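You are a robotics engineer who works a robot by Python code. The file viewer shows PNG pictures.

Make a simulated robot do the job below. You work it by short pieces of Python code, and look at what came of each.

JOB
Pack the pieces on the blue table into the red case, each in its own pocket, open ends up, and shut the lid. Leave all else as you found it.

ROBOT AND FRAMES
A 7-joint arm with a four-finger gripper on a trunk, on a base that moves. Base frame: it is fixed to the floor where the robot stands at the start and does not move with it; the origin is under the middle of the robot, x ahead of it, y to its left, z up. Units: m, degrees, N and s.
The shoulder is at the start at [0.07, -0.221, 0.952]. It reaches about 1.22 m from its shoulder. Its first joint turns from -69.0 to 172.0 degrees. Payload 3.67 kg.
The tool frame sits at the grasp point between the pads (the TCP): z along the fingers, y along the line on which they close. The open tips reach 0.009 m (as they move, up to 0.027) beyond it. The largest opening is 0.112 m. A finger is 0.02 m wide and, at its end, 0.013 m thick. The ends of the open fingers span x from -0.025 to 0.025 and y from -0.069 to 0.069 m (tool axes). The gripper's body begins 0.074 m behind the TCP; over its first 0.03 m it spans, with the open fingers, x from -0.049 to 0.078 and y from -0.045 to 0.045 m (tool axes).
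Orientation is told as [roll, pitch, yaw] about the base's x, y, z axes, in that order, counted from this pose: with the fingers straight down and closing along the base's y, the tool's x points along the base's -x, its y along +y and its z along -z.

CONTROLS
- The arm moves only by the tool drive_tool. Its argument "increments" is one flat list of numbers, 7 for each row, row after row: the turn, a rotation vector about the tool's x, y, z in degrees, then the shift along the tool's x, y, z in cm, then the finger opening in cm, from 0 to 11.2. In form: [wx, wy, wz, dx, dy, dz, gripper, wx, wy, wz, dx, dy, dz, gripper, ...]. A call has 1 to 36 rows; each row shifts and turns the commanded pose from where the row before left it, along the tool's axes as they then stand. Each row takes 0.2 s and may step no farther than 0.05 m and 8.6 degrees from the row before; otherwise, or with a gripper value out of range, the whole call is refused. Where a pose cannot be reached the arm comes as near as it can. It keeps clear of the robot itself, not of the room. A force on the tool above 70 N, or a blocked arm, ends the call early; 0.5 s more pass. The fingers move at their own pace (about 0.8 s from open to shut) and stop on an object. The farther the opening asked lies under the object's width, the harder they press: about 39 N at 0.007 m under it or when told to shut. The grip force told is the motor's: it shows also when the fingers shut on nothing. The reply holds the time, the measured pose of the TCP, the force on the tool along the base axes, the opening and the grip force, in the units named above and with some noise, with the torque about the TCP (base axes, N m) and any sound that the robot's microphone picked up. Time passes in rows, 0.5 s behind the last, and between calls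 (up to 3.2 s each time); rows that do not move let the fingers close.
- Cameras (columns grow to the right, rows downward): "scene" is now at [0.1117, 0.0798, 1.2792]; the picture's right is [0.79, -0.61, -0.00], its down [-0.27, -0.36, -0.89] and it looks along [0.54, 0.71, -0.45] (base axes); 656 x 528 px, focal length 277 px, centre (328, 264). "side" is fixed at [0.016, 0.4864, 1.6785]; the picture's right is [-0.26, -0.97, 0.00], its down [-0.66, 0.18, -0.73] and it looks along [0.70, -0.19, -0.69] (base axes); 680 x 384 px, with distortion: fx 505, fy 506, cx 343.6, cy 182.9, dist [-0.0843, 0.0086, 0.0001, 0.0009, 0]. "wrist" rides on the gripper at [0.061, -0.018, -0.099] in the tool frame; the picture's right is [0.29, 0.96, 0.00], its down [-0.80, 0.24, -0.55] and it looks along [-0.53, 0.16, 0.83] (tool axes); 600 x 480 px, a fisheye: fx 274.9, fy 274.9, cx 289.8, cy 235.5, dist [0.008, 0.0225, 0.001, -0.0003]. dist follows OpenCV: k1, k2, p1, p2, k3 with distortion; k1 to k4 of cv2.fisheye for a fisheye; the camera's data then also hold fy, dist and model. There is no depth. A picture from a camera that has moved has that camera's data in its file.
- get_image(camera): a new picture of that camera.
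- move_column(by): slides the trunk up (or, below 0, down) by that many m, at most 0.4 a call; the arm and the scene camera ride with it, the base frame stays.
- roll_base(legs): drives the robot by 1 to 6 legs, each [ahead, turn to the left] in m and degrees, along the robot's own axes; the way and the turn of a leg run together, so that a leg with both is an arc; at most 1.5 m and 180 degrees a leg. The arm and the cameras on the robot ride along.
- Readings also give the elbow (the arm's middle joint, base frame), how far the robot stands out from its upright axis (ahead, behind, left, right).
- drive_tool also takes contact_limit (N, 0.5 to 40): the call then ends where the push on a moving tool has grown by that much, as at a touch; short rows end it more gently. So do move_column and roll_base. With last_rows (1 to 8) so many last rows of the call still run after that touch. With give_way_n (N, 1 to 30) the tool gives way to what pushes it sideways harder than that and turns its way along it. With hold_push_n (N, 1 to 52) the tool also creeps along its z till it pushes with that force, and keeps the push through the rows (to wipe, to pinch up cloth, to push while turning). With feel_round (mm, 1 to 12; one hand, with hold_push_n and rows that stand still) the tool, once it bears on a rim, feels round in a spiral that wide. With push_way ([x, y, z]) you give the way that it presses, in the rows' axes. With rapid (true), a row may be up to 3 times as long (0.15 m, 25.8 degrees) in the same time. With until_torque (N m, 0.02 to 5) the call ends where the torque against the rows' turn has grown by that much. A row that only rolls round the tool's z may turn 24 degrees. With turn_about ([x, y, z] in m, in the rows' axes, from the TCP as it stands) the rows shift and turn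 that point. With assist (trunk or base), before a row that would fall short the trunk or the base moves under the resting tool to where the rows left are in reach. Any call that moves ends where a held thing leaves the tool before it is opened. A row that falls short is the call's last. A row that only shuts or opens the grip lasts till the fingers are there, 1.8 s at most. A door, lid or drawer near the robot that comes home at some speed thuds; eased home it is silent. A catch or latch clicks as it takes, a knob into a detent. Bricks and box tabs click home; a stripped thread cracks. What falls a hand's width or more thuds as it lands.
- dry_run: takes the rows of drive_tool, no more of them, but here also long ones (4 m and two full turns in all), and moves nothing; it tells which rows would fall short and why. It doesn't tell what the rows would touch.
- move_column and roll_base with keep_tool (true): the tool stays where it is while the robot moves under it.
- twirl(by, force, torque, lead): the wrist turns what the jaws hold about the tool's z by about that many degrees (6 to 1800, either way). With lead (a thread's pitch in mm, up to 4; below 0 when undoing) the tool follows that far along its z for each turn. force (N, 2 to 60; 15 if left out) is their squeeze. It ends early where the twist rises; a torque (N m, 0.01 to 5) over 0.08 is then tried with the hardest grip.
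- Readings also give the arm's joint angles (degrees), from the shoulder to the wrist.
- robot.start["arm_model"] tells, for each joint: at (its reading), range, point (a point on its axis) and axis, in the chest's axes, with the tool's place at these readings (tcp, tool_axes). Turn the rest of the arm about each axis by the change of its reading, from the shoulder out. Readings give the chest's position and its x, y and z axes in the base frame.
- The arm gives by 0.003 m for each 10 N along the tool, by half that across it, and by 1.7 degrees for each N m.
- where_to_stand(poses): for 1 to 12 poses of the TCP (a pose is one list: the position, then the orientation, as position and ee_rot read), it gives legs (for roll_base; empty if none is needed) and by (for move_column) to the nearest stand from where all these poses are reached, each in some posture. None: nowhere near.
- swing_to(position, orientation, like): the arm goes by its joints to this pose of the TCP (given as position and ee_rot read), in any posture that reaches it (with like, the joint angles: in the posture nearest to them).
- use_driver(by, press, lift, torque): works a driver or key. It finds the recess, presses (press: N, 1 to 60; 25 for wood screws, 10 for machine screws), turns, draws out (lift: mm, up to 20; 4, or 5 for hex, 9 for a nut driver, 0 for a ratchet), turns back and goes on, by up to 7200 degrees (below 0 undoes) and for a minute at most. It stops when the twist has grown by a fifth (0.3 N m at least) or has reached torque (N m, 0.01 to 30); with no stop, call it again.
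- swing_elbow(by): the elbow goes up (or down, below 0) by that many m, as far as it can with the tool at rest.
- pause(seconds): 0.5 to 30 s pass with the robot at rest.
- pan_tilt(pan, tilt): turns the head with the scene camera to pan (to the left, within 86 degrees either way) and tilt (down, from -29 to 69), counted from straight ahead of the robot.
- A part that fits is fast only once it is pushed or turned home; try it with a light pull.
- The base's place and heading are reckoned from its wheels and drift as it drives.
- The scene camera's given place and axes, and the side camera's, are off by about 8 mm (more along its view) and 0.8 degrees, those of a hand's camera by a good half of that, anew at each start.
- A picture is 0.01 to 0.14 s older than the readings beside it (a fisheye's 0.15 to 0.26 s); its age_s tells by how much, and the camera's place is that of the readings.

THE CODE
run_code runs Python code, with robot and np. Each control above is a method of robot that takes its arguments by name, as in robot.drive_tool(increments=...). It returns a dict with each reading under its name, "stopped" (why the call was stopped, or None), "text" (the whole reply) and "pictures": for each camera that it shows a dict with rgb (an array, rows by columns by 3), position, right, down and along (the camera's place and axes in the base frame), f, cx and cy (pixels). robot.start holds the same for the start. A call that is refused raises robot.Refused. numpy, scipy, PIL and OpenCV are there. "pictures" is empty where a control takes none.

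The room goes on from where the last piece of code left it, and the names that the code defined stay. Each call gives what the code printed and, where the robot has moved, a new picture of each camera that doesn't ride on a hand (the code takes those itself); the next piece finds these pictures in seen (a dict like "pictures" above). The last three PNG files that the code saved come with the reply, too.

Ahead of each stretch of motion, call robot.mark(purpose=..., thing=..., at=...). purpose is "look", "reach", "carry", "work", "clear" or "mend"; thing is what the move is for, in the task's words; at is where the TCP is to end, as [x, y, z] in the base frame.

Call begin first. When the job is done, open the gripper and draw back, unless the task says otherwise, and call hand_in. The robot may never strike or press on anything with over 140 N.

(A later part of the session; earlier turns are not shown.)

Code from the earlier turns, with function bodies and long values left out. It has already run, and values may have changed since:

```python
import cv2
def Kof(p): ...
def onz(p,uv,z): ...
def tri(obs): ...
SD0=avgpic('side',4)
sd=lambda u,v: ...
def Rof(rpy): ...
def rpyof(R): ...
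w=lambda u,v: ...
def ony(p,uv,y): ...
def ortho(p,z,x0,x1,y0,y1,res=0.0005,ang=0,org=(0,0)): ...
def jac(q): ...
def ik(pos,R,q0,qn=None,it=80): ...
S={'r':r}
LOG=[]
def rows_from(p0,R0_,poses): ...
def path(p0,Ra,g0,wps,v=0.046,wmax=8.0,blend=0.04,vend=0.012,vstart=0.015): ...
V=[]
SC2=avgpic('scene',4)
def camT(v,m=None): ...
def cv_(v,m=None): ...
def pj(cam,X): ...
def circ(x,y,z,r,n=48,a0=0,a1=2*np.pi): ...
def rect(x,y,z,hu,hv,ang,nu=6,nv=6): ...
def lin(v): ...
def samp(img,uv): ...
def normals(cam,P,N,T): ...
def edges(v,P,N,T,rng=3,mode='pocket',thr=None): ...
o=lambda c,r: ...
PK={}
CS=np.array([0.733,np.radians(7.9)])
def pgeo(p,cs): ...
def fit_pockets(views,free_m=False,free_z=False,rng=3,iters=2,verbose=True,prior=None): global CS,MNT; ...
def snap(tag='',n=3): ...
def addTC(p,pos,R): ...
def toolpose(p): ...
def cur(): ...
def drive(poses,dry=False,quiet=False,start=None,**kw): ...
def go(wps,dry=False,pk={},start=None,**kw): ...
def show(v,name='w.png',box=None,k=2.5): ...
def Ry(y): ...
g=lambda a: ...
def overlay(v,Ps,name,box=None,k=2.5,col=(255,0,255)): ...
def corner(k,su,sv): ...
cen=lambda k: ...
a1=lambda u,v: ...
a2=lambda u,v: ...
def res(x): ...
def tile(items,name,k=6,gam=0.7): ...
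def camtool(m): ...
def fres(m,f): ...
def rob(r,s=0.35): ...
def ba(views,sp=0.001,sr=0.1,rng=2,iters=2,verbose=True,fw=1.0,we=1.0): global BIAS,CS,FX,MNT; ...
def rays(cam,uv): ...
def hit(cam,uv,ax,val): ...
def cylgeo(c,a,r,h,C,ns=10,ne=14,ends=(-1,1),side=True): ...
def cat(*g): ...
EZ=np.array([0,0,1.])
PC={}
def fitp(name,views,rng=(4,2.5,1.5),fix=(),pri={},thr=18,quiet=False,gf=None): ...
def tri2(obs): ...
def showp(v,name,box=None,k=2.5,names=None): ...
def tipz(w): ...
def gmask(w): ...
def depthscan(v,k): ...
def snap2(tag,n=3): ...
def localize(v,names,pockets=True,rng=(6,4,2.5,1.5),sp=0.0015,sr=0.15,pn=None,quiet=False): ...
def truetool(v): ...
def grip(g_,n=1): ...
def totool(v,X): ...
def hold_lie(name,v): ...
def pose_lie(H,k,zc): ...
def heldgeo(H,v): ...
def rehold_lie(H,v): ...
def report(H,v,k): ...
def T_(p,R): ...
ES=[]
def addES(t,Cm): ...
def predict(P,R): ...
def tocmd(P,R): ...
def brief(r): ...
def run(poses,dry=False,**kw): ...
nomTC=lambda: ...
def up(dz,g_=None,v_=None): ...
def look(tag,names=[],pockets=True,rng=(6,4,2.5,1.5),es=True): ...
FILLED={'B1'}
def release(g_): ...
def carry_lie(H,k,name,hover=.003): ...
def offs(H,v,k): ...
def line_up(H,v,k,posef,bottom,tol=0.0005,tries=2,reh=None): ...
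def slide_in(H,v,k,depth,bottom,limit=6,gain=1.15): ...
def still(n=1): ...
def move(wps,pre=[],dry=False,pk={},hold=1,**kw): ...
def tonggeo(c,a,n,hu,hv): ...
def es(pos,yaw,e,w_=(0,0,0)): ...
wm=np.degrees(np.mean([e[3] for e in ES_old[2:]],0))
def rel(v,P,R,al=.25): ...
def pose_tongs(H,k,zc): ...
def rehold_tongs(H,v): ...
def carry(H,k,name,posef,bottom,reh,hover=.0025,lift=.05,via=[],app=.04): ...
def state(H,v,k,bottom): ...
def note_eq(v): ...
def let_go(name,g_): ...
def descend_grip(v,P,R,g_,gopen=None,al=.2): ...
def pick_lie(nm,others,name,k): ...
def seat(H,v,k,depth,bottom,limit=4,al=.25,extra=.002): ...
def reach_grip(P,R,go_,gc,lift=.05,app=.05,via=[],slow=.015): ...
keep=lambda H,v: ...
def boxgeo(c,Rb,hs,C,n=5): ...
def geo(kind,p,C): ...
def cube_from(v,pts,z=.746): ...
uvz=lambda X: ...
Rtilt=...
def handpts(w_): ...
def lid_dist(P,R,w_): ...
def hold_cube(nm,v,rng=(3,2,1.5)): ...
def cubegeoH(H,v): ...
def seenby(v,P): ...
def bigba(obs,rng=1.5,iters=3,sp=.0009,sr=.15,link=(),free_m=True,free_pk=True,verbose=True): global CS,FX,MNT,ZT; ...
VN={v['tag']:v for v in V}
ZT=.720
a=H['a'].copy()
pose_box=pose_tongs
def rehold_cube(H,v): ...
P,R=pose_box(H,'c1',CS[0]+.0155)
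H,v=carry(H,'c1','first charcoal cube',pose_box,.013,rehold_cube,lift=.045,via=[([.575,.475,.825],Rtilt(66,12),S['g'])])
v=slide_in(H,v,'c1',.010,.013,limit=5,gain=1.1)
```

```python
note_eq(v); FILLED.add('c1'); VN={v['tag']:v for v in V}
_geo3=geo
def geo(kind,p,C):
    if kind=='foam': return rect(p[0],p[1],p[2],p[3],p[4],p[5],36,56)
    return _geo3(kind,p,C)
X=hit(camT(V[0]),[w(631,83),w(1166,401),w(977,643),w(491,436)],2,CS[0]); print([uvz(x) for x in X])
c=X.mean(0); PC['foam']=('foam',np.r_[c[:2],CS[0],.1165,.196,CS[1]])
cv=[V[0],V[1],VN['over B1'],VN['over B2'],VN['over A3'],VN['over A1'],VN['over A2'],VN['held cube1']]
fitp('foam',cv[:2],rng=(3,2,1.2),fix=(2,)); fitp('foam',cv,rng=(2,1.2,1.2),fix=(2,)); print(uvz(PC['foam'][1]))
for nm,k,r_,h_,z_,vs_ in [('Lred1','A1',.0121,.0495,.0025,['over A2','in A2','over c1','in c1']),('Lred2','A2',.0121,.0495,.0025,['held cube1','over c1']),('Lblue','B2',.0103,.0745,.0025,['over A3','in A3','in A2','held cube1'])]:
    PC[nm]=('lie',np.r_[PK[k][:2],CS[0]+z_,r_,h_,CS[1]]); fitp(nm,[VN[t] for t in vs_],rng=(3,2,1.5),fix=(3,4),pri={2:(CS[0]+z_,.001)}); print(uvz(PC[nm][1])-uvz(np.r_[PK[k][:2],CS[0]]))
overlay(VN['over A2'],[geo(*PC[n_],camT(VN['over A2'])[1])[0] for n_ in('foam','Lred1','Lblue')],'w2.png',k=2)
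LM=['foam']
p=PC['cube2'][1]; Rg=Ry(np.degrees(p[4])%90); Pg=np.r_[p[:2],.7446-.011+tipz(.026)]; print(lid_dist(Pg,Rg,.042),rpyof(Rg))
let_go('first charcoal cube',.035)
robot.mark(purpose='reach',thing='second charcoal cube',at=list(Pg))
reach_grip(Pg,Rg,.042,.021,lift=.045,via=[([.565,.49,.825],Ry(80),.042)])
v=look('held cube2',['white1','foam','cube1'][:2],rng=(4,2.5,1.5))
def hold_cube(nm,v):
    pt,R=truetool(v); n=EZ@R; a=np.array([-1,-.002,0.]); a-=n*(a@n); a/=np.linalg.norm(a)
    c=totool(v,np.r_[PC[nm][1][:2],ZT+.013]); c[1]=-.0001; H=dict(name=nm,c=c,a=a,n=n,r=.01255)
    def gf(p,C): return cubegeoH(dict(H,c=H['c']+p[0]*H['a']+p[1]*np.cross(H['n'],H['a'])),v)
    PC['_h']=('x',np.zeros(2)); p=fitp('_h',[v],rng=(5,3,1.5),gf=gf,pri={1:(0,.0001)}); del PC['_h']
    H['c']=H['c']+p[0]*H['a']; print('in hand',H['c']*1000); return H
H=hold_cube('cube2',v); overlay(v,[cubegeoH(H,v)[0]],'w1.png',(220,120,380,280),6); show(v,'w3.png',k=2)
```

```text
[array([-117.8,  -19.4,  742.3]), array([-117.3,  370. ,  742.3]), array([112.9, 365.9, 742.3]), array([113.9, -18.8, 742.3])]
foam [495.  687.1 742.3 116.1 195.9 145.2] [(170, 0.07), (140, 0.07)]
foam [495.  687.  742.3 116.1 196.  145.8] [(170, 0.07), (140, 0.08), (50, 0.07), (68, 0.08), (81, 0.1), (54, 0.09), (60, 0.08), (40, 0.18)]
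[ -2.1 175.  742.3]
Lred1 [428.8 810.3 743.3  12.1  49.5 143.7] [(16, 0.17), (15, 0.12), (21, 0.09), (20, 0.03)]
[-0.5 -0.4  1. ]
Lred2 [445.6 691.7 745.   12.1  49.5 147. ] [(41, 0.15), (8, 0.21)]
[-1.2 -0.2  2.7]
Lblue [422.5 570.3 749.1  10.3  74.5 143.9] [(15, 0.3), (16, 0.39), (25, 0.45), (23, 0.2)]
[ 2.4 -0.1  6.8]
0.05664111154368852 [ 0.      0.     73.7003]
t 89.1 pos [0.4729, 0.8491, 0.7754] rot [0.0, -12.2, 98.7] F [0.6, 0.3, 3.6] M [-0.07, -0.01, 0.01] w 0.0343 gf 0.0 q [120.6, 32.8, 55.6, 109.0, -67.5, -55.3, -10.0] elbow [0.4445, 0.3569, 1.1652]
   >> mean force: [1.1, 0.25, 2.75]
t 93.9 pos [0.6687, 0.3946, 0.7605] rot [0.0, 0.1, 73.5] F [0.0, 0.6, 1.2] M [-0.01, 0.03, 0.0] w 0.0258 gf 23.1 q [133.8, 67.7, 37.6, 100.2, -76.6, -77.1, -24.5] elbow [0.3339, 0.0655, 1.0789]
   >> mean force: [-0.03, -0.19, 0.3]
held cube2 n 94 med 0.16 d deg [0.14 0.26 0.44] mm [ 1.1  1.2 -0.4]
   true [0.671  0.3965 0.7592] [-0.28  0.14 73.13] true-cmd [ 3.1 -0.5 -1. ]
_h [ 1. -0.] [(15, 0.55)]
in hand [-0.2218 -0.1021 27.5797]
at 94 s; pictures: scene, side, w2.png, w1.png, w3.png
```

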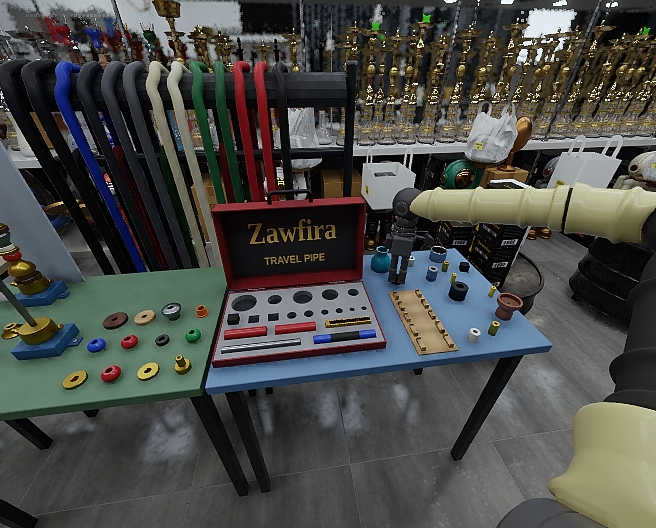

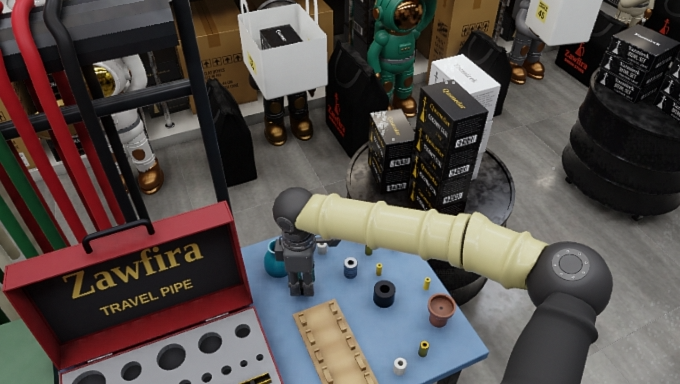

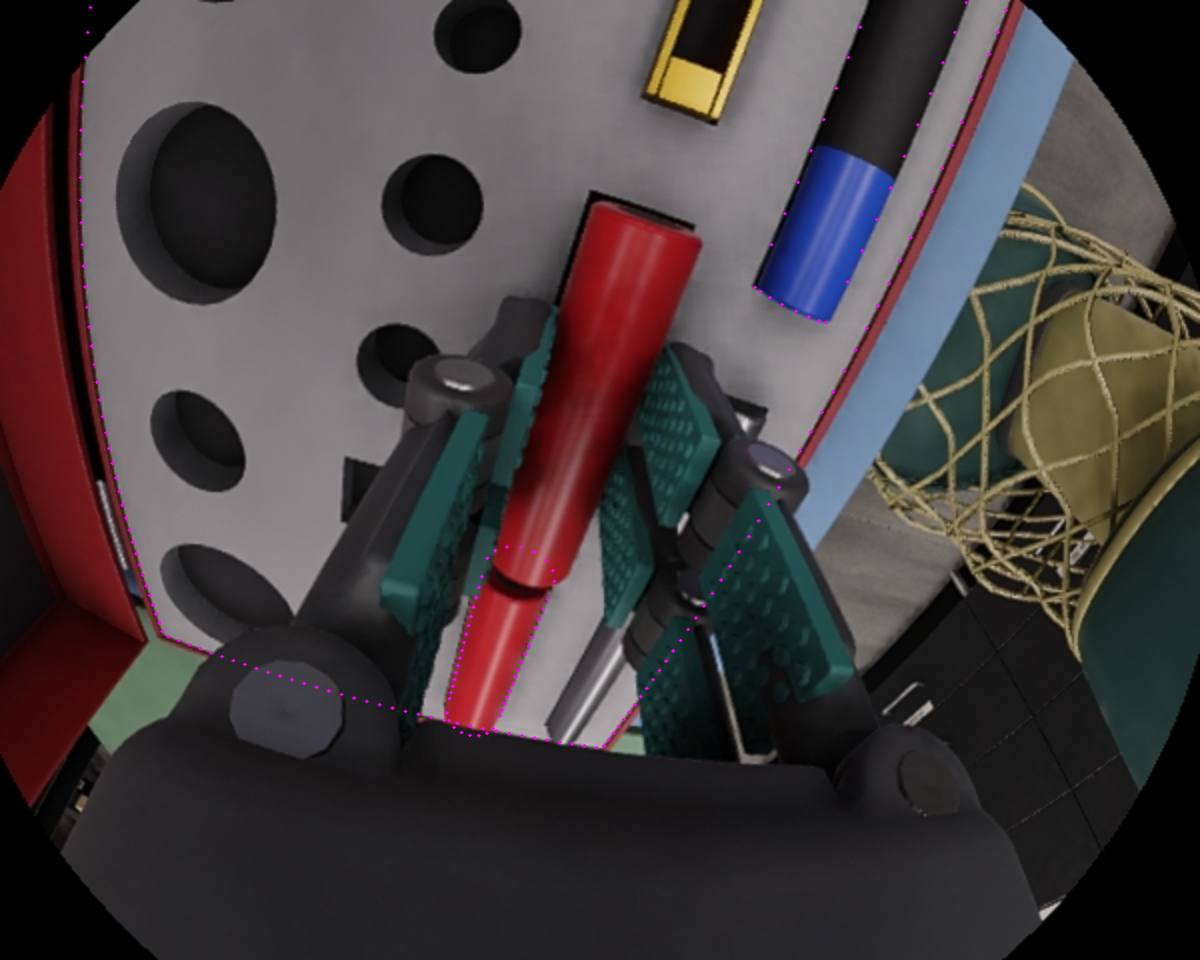

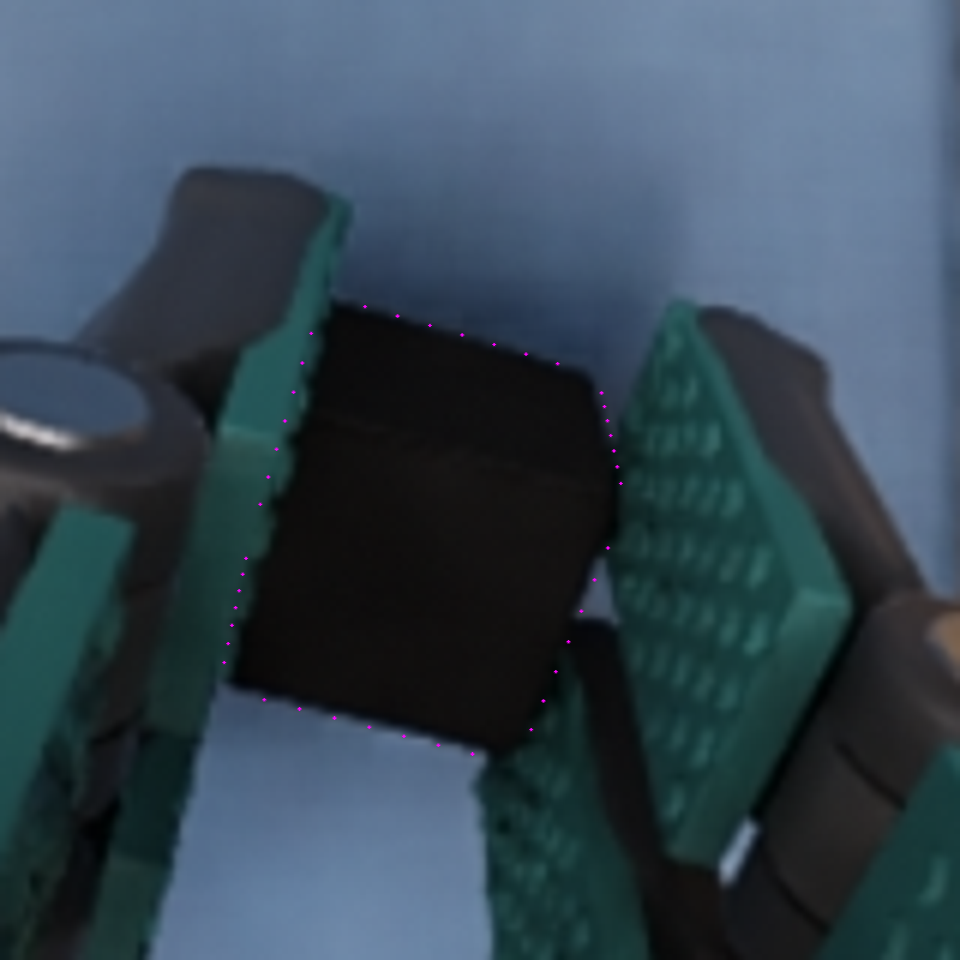

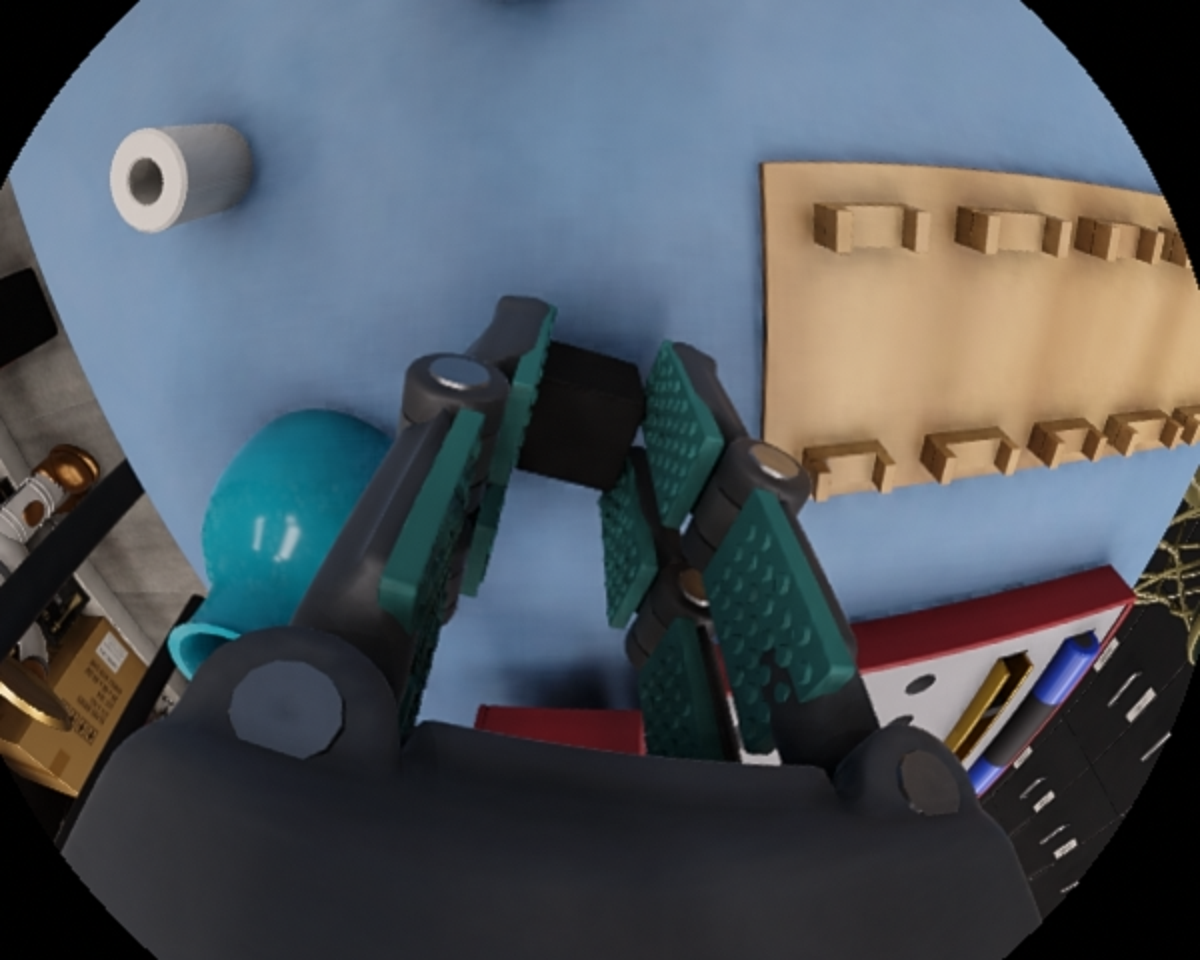

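```python
v['d']=np.r_[0,0,0,(v['tcp']-toolpose(v)[0])*.5]; localize(v,['white1'],True,rng=(4,2.5,1.5),sp=.0007,sr=.1,pn=['s6']); print(truetool(v)[0]); ES.pop(); addES(truetool(v),S['C']); print(ES[-1][2]*1000)
H=hold_cube('cube2',v)
_look=look
def look(tag,names=[],pockets=True,rng=(6,4,2.5,1.5),es=True):
    if tag.split()[0] in('over','in','rim'): names=list(names)+LM
    return _look(tag,names,pockets,rng,es)
H,v=carry(H,'c2','second charcoal cube',pose_box,.013,rehold_cube,lift=.045,via=[([.58,.45,.82],Ry(80),S['g'])]); print('predicted eq',predict(*truetool(v))[0]*1000)
overlay(v,[pgeo(PK[k],CS)[0] for k in PK]+[cubegeoH(H,v)[0]],'w1.png',(220,120,380,280),6); overlay(v,[geo(*PC['foam'],0)[0]],'w2.png',k=2)
```

```text
held cube2 n 59 med 0.09 d deg [ 0.02  0.   -0.01] mm [0.9 0.2 0.8]
[0.6699 0.3957 0.7604]
[ 2.0382 -1.2276  0.2432]
_h [ 0.5 -0. ] [(15, 0.17)]
in hand [-0.7442 -0.1011 28.8354]
t 97.8 pos [0.4809, 0.8029, 0.7883] rot [0.1, 0.0, 98.3] F [0.1, 0.7, -0.3] M [0.02, -0.01, -0.01] w 0.0258 gf 23.2 q [124.1, 31.6, 53.0, 108.9, -66.3, -66.2, -10.4] elbow [0.4327, 0.3613, 1.1912]
over c2 n 147 med 0.07 d deg [-0.02 -0.04  0.04] mm [-0.8 -0.   2.3]
   true [0.4797 0.8032 0.7901] [ 0.04  0.03 98.47] true-cmd [ 4.2 -0.8  3.2]
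_h [-0.  -0.1] [(6, 0.13)]
held vs c2 : du -0.22 dv 0.01 mm, middle over foam 19.0 mm axis [-0.0004  1.      0.0011]
predicted eq [ 4.422  -0.7921 -0.2899]
at 98 s; pictures: scene, side, w1.png, w2.png
```

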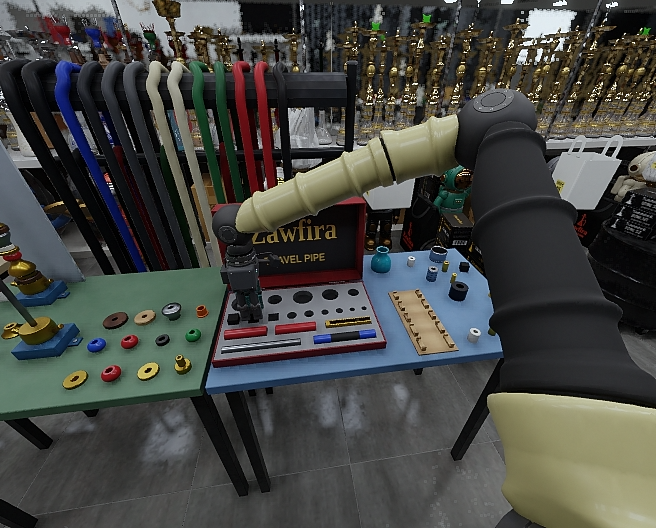

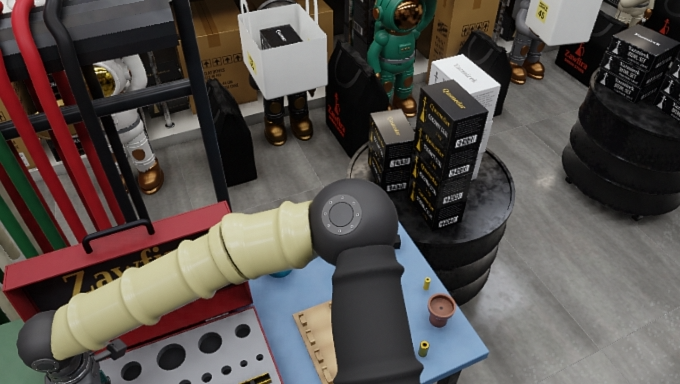

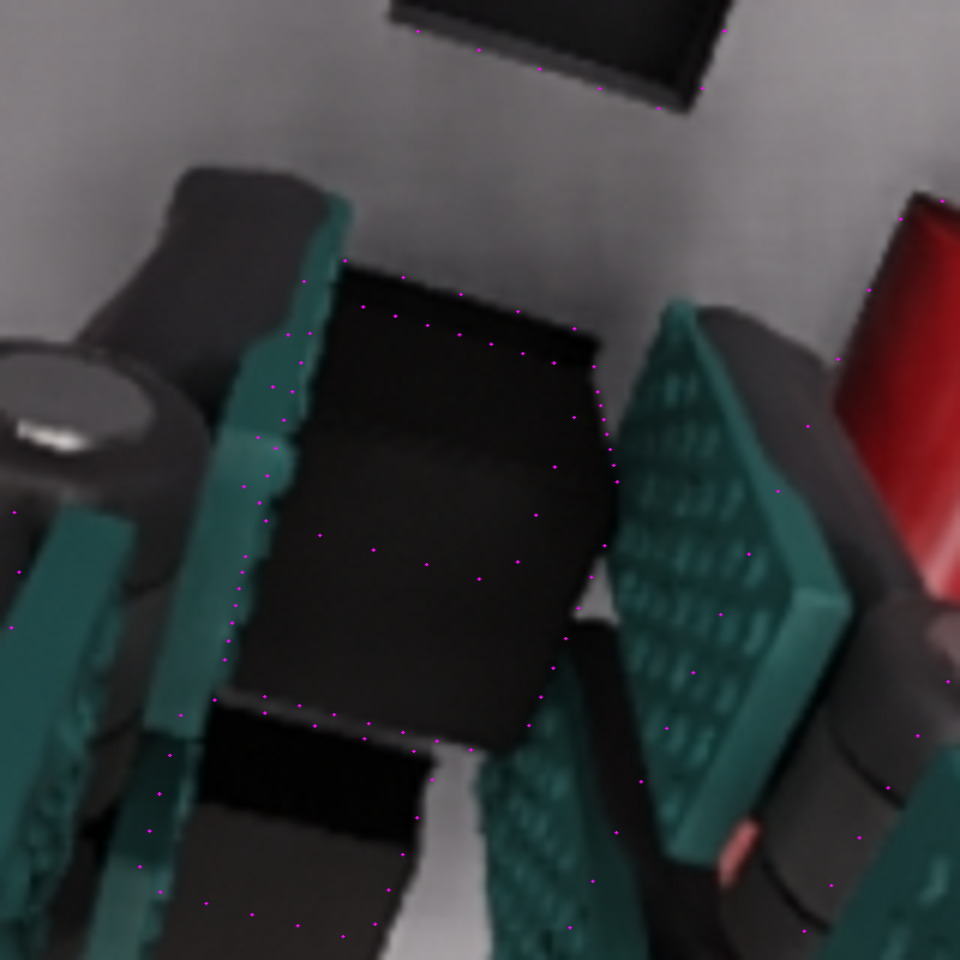

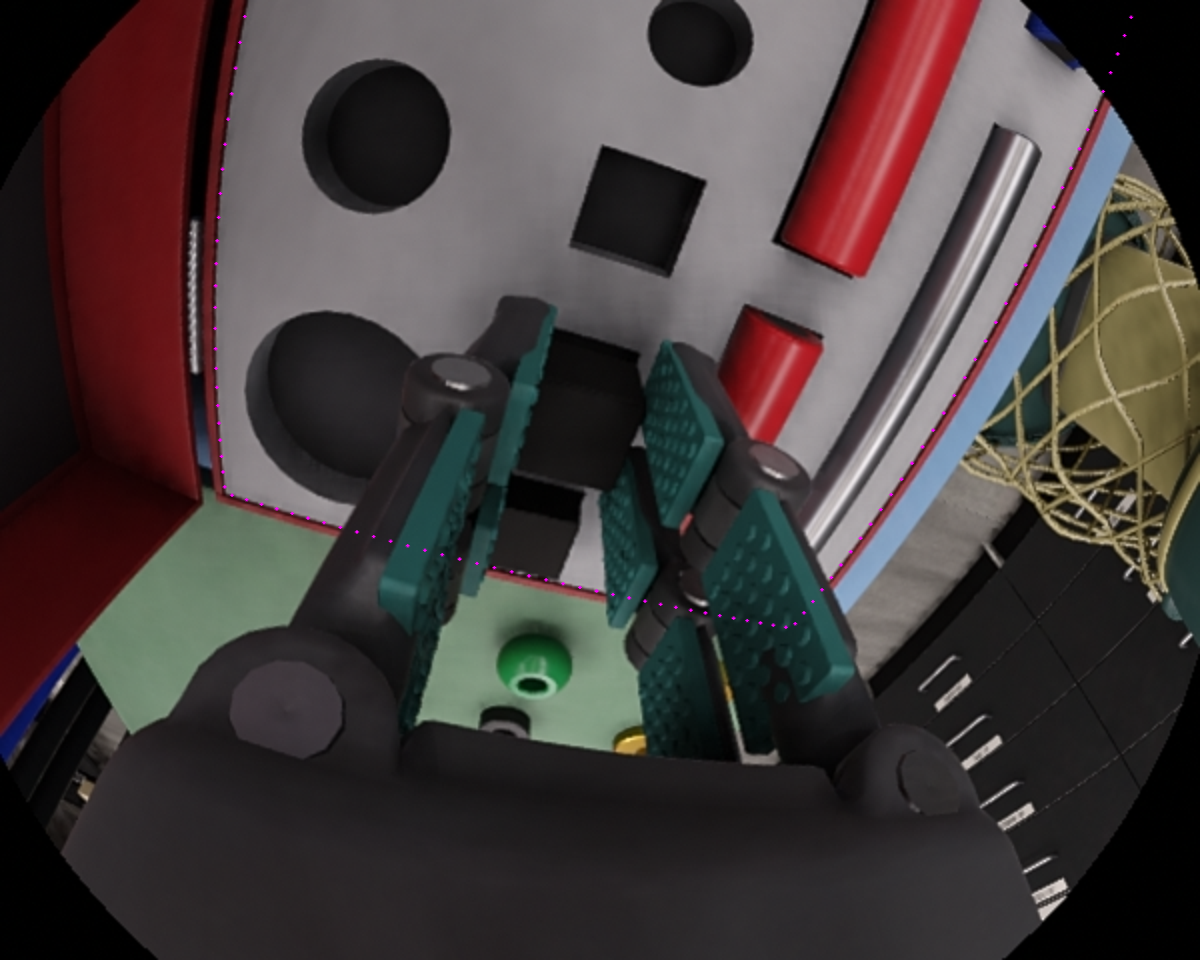

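```python
v=seat(H,v,'c2',.010,.013,limit=4,al=.4); dep=state(H,v,'c2',.013); show(v,'w1.png',(200,100,400,300),4)
# the third cube, from the fixed camera and the first wrist picture
print(hit(camT(V[0]),[w(82,322)],2,.7446), tri2([(V[0],w(82,322))]+[(V[0],w(82,322))]) if 0 else '')
tile([(V[0],(15,110,65,150))],'w2.png',14,0.5)
```

```text
correction [ 0.1  -0.01 -0.  ]
t 99.6 pos [0.4794, 0.8016, 0.7736] rot [0.1, 0.0, 98.3] F [-0.4, 1.4, 1.3] M [0.03, -0.01, -0.05] w 0.0258 gf 22.7 q [123.0, 31.6, 52.6, 109.2, -67.6, -65.2, -9.8] elbow [0.4385, 0.3627, 1.184]
   >> stopped in row 6: the force on the tool changed by as much as was asked; the commanded pose now lies on the row's line, as far along as the tool got
in c2 n 143 med 0.05 d deg [0.03 0.   0.01] mm [ 0.3 -0.9 -2. ]
   true [0.4795 0.8021 0.7734] [ 0.03  0.03 98.46] true-cmd [ 4.  -1.9 -0.3]
held vs c2 : du -0.53 dv -1.00 mm, middle over foam 2.3 mm axis [-0.0001  1.      0.0011]
   depth in pocket 10.7 mm, tips over foam 3.8 mm
[[0.7242 0.1636 0.7446]]
at 100 s; pictures: scene, side, w1.png, w2.png
```

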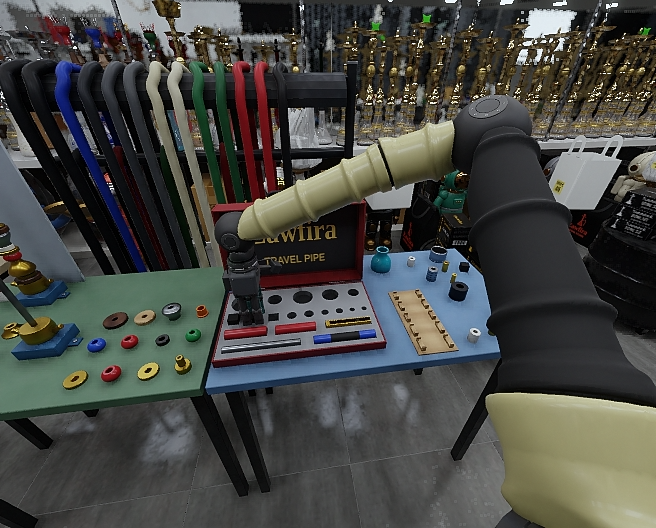

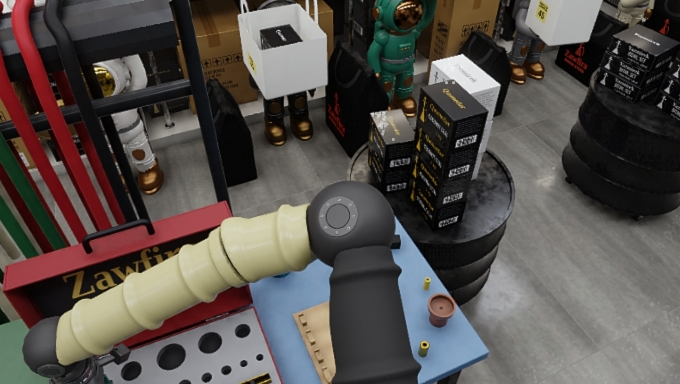

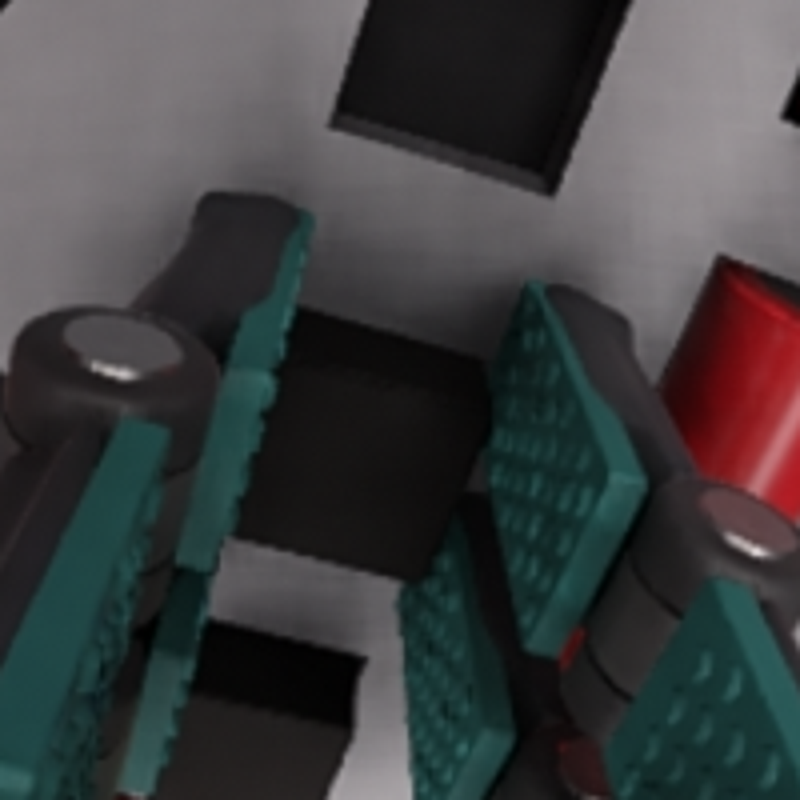

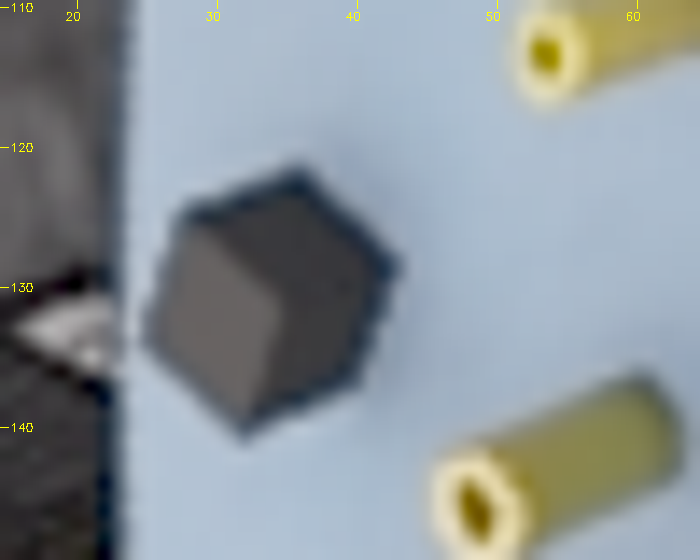

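```python
note_eq(v); FILLED.add('c2')
s2=lambda u,v_:((u+.5)/4-.5+190,(v_+.5)/4-.5+170)
for a,b in [((1313,118),(458,120)),((1195,55),(420,88)),((1045,228),(384,148))]: print('box',tri([(SC2,s2(*a)),(SD0,b)]))
X=hit(camT(V[0]),[(28,124.5),(34.8,131.3),(32.2,140.5),(25,133.5)],2,.7441); e=(X[1]-X[0])+(X[2]-X[3])
PC['cube3']=('cube',np.r_[X.mean(0)[:2],.7441,.01255,np.arctan2(e[1],e[0])]); p=fitp('cube3',[V[0]],rng=(2,1.5),fix=(2,3)); yaw=np.degrees(p[4])%90; print(yaw, np.degrees(np.arctan2(e[1],e[0]))%90)
print('side view check',onz(SD0,[sd(1168,165),sd(1201,164),sd(1203,184),sd(1169,186)],.733))
if yaw<45: yaw+=90
Rg=Ry(yaw); Pg=np.r_[p[:2],.7446-.011+tipz(.026)]
for nm in('yb1','ys1'): print(nm,PC[nm][1][:2]-p[:2])
```

```text
box (array([ 0.9825, -0.0868,  0.8819]), [0.0023995388076919763, 0.0023995388076919343])
box (array([ 1.1335, -0.0384,  0.894 ]), [0.004436147547530529, 0.004436147547530589])
box (array([1.1564, 0.0534, 0.6777]), [1.635701449241255e-05, 1.6357014492471733e-05])
cube3 [ 737.7  155.3  744.1   12.6 1342.9] [(30, 0.34)]
76.94452168374798 76.98668048938941
side view check [[0.7729 0.1698 0.733 ]
 [0.7669 0.1432 0.733 ]
 [0.7463 0.1488 0.733 ]
 [0.7515 0.1761 0.733 ]]
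yb1 [-0.0055  0.0666]
ys1 [-0.0706  0.0624]
at 100 s; pictures: none, as the robot has not moved
```

```python
let_go('second charcoal cube',.035)
robot.mark(purpose='reach',thing='third charcoal cube',at=list(Pg))
move([up(.045),([.56,.47,.83],Ry(90),.042),(Pg+[0,0,.07],Rg,.042),(Pg+[0,0,.035],Rg,.042)])
v=look('pre cube3',['diff','white1','yb1'],pockets=False,es=False); showp(v,'w1.png',names=['cube3','diff','white1','yb1','ys1'])
```

```text
t 100.2 pos [0.4808, 0.803, 0.7726] rot [0.1, 0.0, 98.3] F [0.1, -1.0, 0.5] M [-0.03, 0.03, -0.02] w 0.0352 gf 0.1 q [123.0, 31.5, 52.6, 109.1, -67.5, -65.2, -9.8] elbow [0.4366, 0.3643, 1.1849]
   >> mean force: [0.2, 0.48, 0.26]
t 105.4 pos [0.7361, 0.1541, 0.7952] rot [0.2, 0.1, 76.9] F [0.8, -0.2, -0.5] M [-0.02, 0.04, 0.01] w 0.0423 gf 0.1 q [142.6, 78.4, 34.8, 82.0, -81.1, -88.2, -52.9] elbow [0.2779, -0.0005, 1.0337]
pre cube3 n 70 med 0.38 d deg [0.09 0.   0.17] mm [-1.1  0.6  0. ]
   true [0.7353 0.1555 0.795 ] [-0.02  0.2  76.78] true-cmd [-0.5 -1.1 -0.7]
at 105 s; pictures: scene, side, w1.png
```

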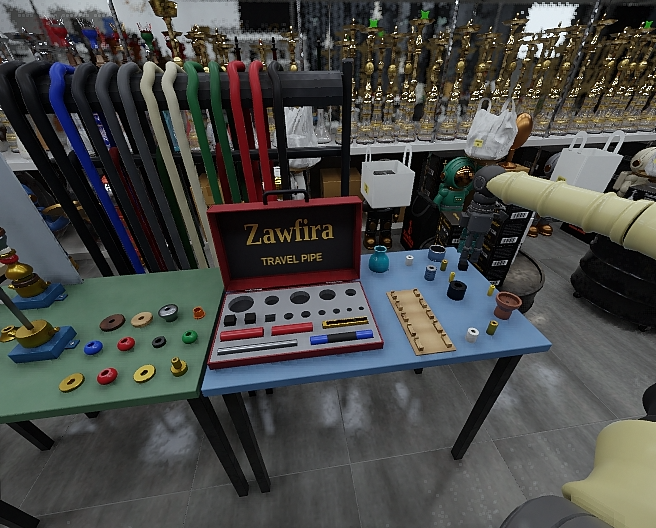

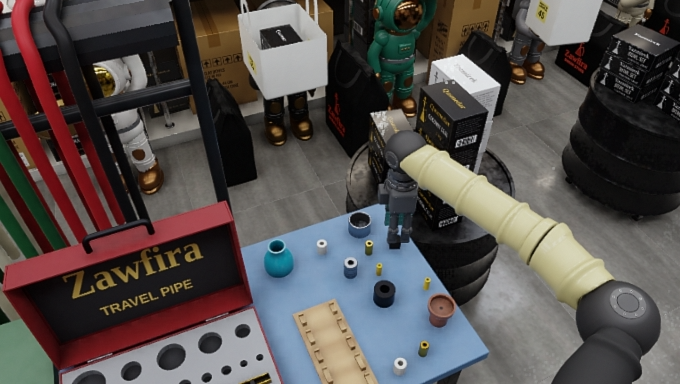

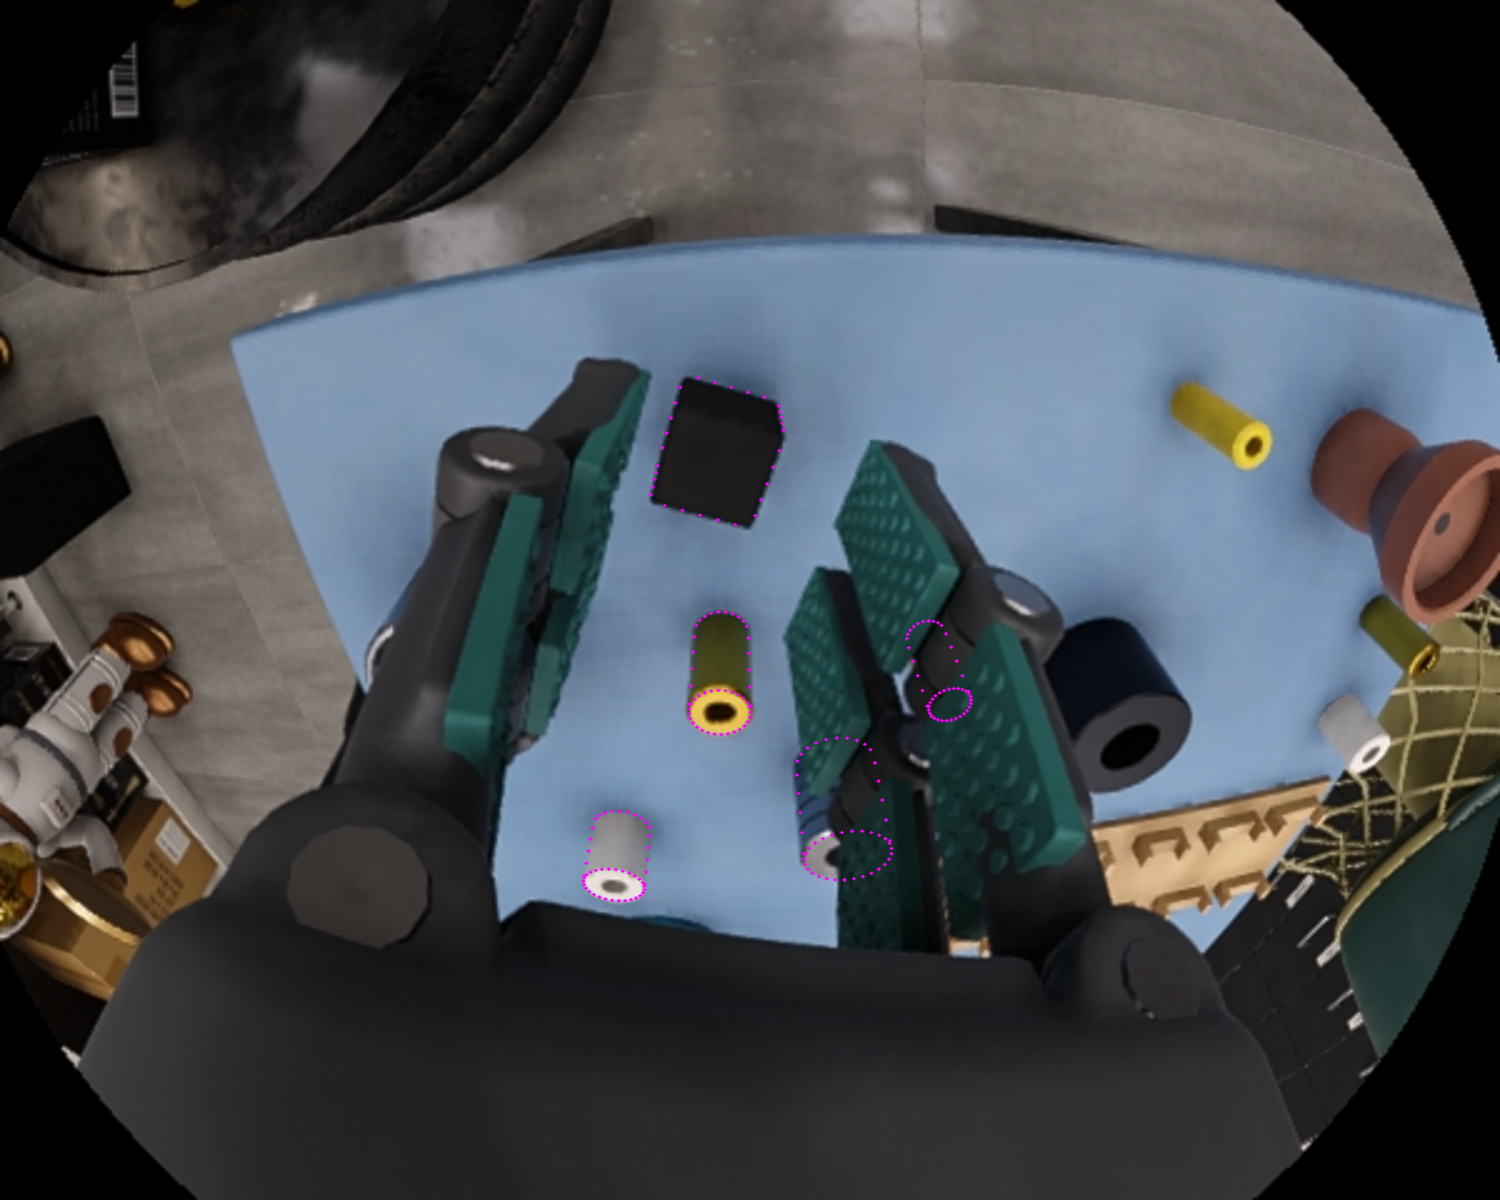

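```python
for L in LOG[-6:]: r=L['r']; print(r['time'],r['robot x, y, heading'],r['chest position'],r['chest axes'],r['head pan, tilt'],r['trunk travel left (down, up)'])
p=robot.get_image(camera='scene')['pictures']['scene']; print(p['position'],p['along'],p['right'],SC2['position'],SC2['along'],SC2['right'])
for box in[(250,378,0,128),(260,388,400,528),(380,508,150,278)]: print(cv2.phaseCorrelate(g(SC2)[box[0]:box[1],box[2]:box[3]],g(p)[box[0]:box[1],box[2]:box[3]]))
v=S['v']; VN={v['tag']:v for v in V}
for nm,obs_,r_ in [('ys2',[(V[0],74,153),(v,1252,446)],.006),('ring',[(V[0],160,201),(v,1131,742)],.023)]:
    X=tri2([(a,w(b,c)) for a,b,c in obs_]); print(nm,X); PC[nm]=('stand',np.r_[X,r_,ZT]); fitp(nm,[V[0],v],rng=(3,2,1.5),pri={4:(ZT,.0003)})
X=hit(camT(v),[w(1425,658)],2,.7543)[0]; PC['yb2']=('stand',np.r_[X,.0084,ZT]); fitp('yb2',[v,V[2]],rng=(4,3,2,1.5),fix=(2,3,4))
fitp('yb1',[V[0],V[1],v],rng=(1.5,1.2))
showp(v,'w1.png',(400,130,600,330),6,names=['ys2','ring','yb2','white2'])
```

```text
89.1 [-0.1831, 0.5826, 25.6] [-0.1868, 0.5859, 0.9522] [[0.9037, 0.4282, 0.0], [-0.4282, 0.9037, 0.0003], [0.0002, -0.0003, 1.0]] [-24.1, 34.0] [-0.401, 0.439]
93.9 [-0.1831, 0.5826, 25.6] [-0.1865, 0.5855, 0.9526] [[0.9037, 0.4282, -0.0001], [-0.4282, 0.9037, 0.0008], [0.0004, -0.0007, 1.0]] [-24.1, 34.0] [-0.401, 0.439]
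97.8 [-0.1831, 0.5826, 25.6] [-0.1866, 0.586, 0.9527] [[0.9037, 0.4283, -0.0003], [-0.4283, 0.9037, 0.0003], [0.0004, -0.0002, 1.0]] [-24.1, 34.0] [-0.401, 0.439]
99.6 [-0.1831, 0.5826, 25.6] [-0.1862, 0.5858, 0.9532] [[0.9037, 0.4283, -0.0002], [-0.4283, 0.9037, 0.0003], [0.0003, -0.0002, 1.0]] [-24.1, 34.0] [-0.401, 0.439]
100.2 [-0.1831, 0.5826, 25.6] [-0.1862, 0.5857, 0.9533] [[0.9037, 0.4282, -0.0001], [-0.4282, 0.9037, 0.0004], [0.0003, -0.0003, 1.0]] [-24.1, 34.0] [-0.401, 0.439]
105.4 [-0.183, 0.5826, 25.6] [-0.1802, 0.5766, 0.9537] [[0.9037, 0.4283, -0.0002], [-0.4282, 0.9036, 0.0119], [0.0053, -0.0106, 0.9999]] [-24.1, 34.0] [-0.401, 0.439]
[-0.0373  0.5962  1.2681] [ 0.8256  0.0243 -0.5638] [ 0.0221 -0.9997 -0.0108] [-0.0436  0.6092  1.2667] [ 0.8283  0.0186 -0.56  ] [ 0.0221 -0.9998 -0.0004]
((-3.0440558104716615, 2.988403103362735), 0.5865640026750043)
((-1.0786641973062387, -0.5770180718954236), 0.6890939511358738)
((-0.30669640672931564, 1.1743667781851386), 0.3441564738750458)
ys2 [0.6011 0.1297 0.7507]
ys2 [601.5 129.5 751.2   6.4 719.1] [(46, 0.44), (48, 0.23)]
ring [0.6    0.2287 0.7568]
ring [600.5 229.6 757.5  22.6 718.8] [(48, 0.19), (23, 0.18)]
yb2 [456.8 195.7 754.3   8.4 718.6] [(41, 0.36), (16, 0.41)]
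yb1 [732.2 221.9 754.3   8.4 718.6] [(46, 0.23), (48, 0.2), (44, 0.23)]
at 105 s; pictures: w1.png
```

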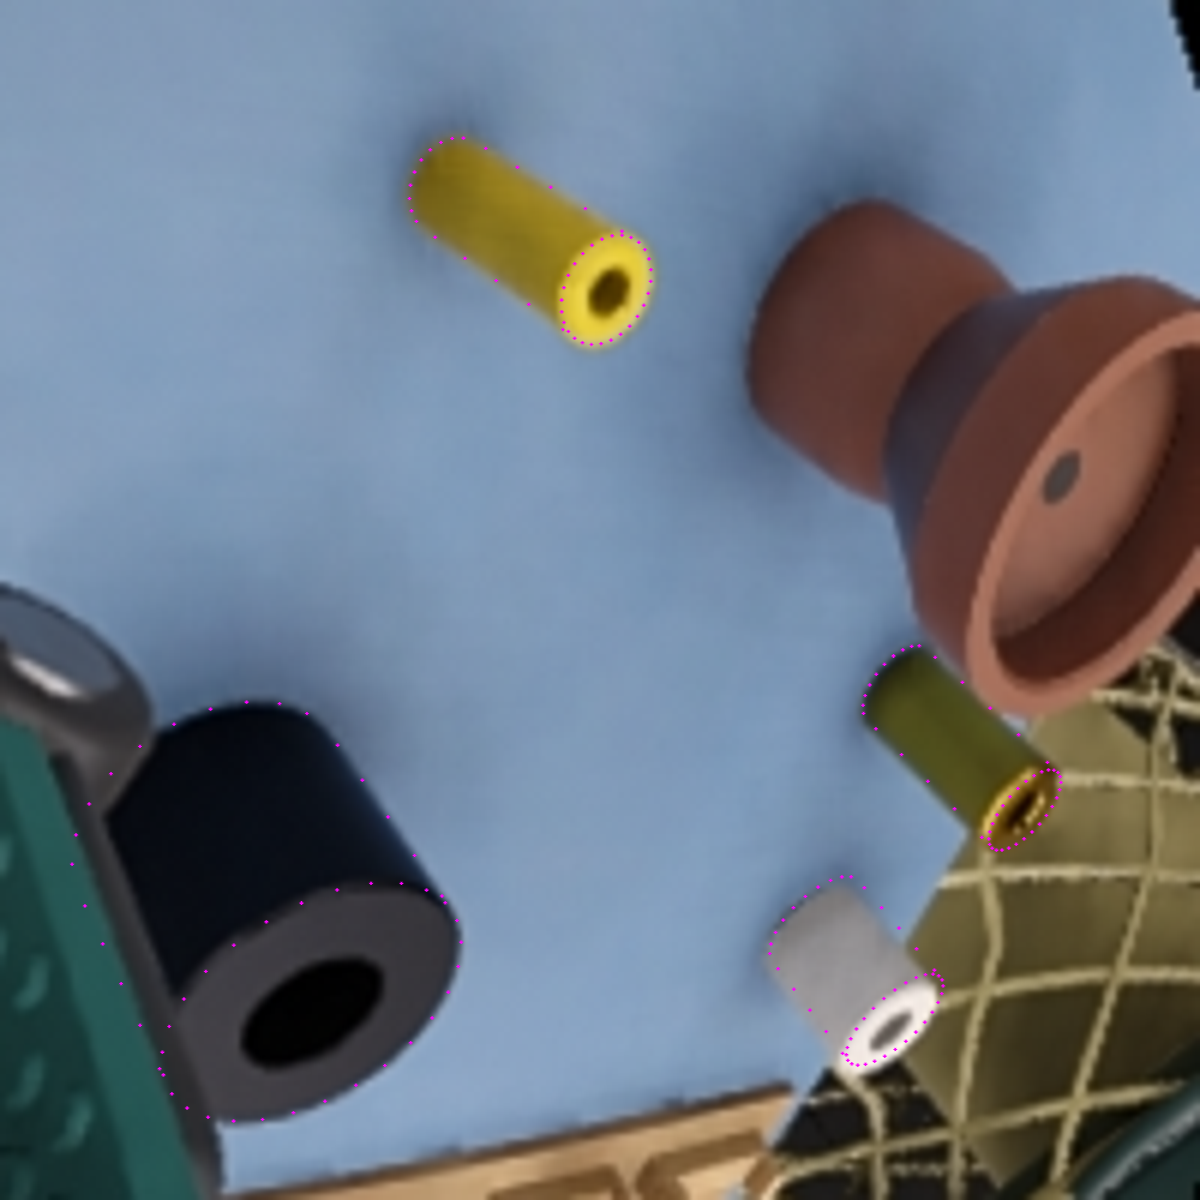

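```python
r=robot.pause(seconds=1.0); S['r']=r; brief(r); print(r['chest position'],r['chest axes'],r['robot x, y, heading'],r['stands out'])
v=look('pre cube3 b',['diff','white1','yb1','ys2','ring'],pockets=False,es=False)
```

```text
t 106.4 pos [0.7356, 0.1529, 0.7944] rot [0.2, 0.0, 76.9] F [-0.4, 1.2, 0.3] M [0.02, 0.03, 0.02] w 0.0423 gf 0.1 q [142.6, 78.4, 34.8, 82.0, -81.1, -88.2, -52.8] elbow [0.2779, -0.0005, 1.0337]
   >> mean force: [0.08, -0.15, 0.02]
[-0.1809, 0.5752, 0.9538] [[0.9037, 0.4282, -0.0003], [-0.4282, 0.9036, 0.0135], [0.006, -0.0121, 0.9999]] [-0.183, 0.5826, 25.6] [0.698, 0.28, 0.3, 0.87]
pre cube3 b n 137 med 0.24 d deg [0.14 0.01 0.15] mm [-1.   1.9 -1.7]
   true [0.7362 0.1543 0.7927] [-0.01  0.14 76.79] true-cmd [ 0.4 -2.3 -3. ]
at 106 s; pictures: scene, side
```

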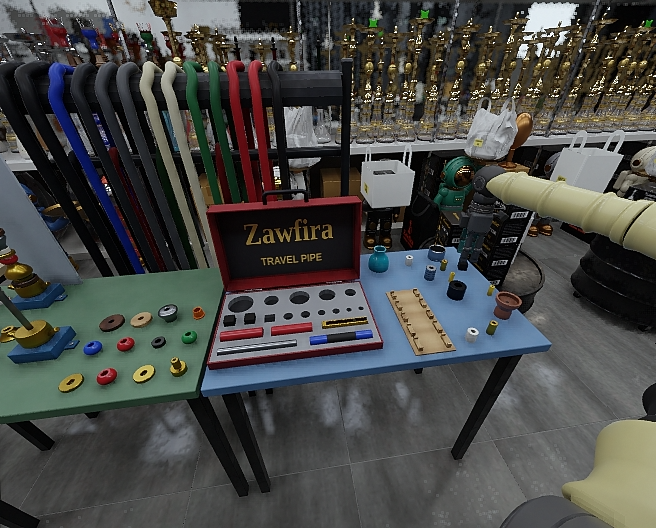

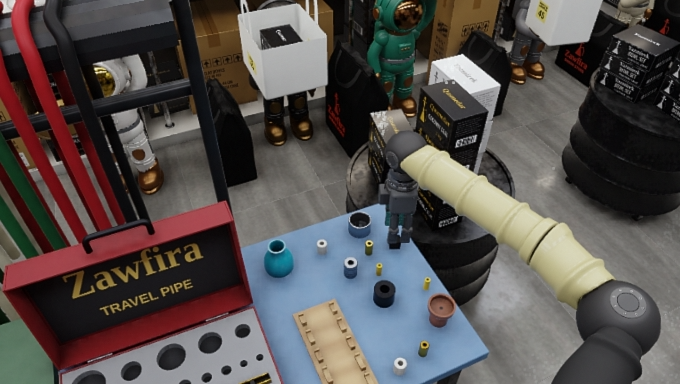

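```python
p=fitp('cube3',[v],rng=(3,2,1.5),fix=(2,3)); Rg=Ry(np.degrees(p[4])%90); Pg=np.r_[p[:2],.7446-.0105+tipz(.026)]
es([.736,.155,.78],77,(0.3,-1.6,-1.5),wm)
descend_grip(v,Pg,Rg,.021); print(S['r']['chest axes'])
v=look('held cube3',['diff','white1','yb1','ys2','ring'],pockets=False,rng=(4,2.5,1.5))
H=hold_cube('cube3',v); overlay(v,[cubegeoH(H,v)[0]],'w1.png',(220,120,380,280),5)
assert S['r']['width']>.022 and S['r']['gripper_force']>10
H,v=carry(H,'c3','third charcoal cube',pose_box,.013,rehold_cube,lift=.065,via=[([.56,.45,.83],Ry(90),S['g'])]); print('predicted eq',predict(*truetool(v))[0]*1000,S['r']['chest axes'],S['r']['robot x, y, heading'])
overlay(v,[pgeo(PK[k],CS)[0] for k in PK]+[cubegeoH(H,v)[0]],'w2.png',(220,120,380,280),5)
```

```text
cube3 [ 737.7  155.7  744.1   12.6 1346.9] [(30, 0.12)]
t 108.7 pos [0.7383, 0.1537, 0.7635] rot [0.3, 0.0, 76.9] F [-0.6, 0.0, 0.0] M [0.0, -0.01, -0.01] w 0.026 gf 22.9 q [140.4, 78.2, 33.5, 82.0, -80.7, -84.9, -52.9] elbow [0.2837, 0.0078, 1.0317]
   >> mean force: [-0.15, 0.08, 0.21]
[[0.9037, 0.4282, -0.0003], [-0.4282, 0.9036, 0.0129], [0.0058, -0.0115, 0.9999]]
held cube3 n 117 med 0.23 d deg [0.01 0.12 0.2 ] mm [-1.4  1.3  0.1]
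   true [0.7378 0.156  0.7627] [ 0.01  0.02 76.71] true-cmd [ 0.4 -1.5 -0.2]
_h [ 0.1 -0.1] [(18, 0.27)]
in hand [ 0.2263 -0.1001 31.1434]
t 114.4 pos [0.4853, 0.7547, 0.7893] rot [0.2, 0.1, 98.6] F [-0.4, 0.1, 0.4] M [-0.04, -0.01, 0.0] w 0.026 gf 22.9 q [125.9, 36.5, 50.8, 112.3, -67.8, -66.5, -11.9] elbow [0.4257, 0.3122, 1.1931]
over c3 n 180 med 0.07 d deg [ 0.01  0.06 -0.03] mm [-0.1 -0.5 -0.5]
   true [0.4852 0.7549 0.7889] [ 0.1   0.14 98.43] true-cmd [ 2.3 -1.4 -0.3]
_h [-0.1 -0.2] [(11, 0.24)]
held vs c3 : du -1.81 dv 0.40 mm, middle over foam 15.5 mm axis [ 0.0002  1.     -0.0022]
predicted eq [ 4.0753 -1.64   -0.2734] [[0.9037, 0.4282, -0.0002], [-0.4282, 0.9037, 0.0004], [0.0004, -0.0003, 1.0]] [-0.1831, 0.5826, 25.6]
at 114 s; pictures: scene, side, w1.png, w2.png
```

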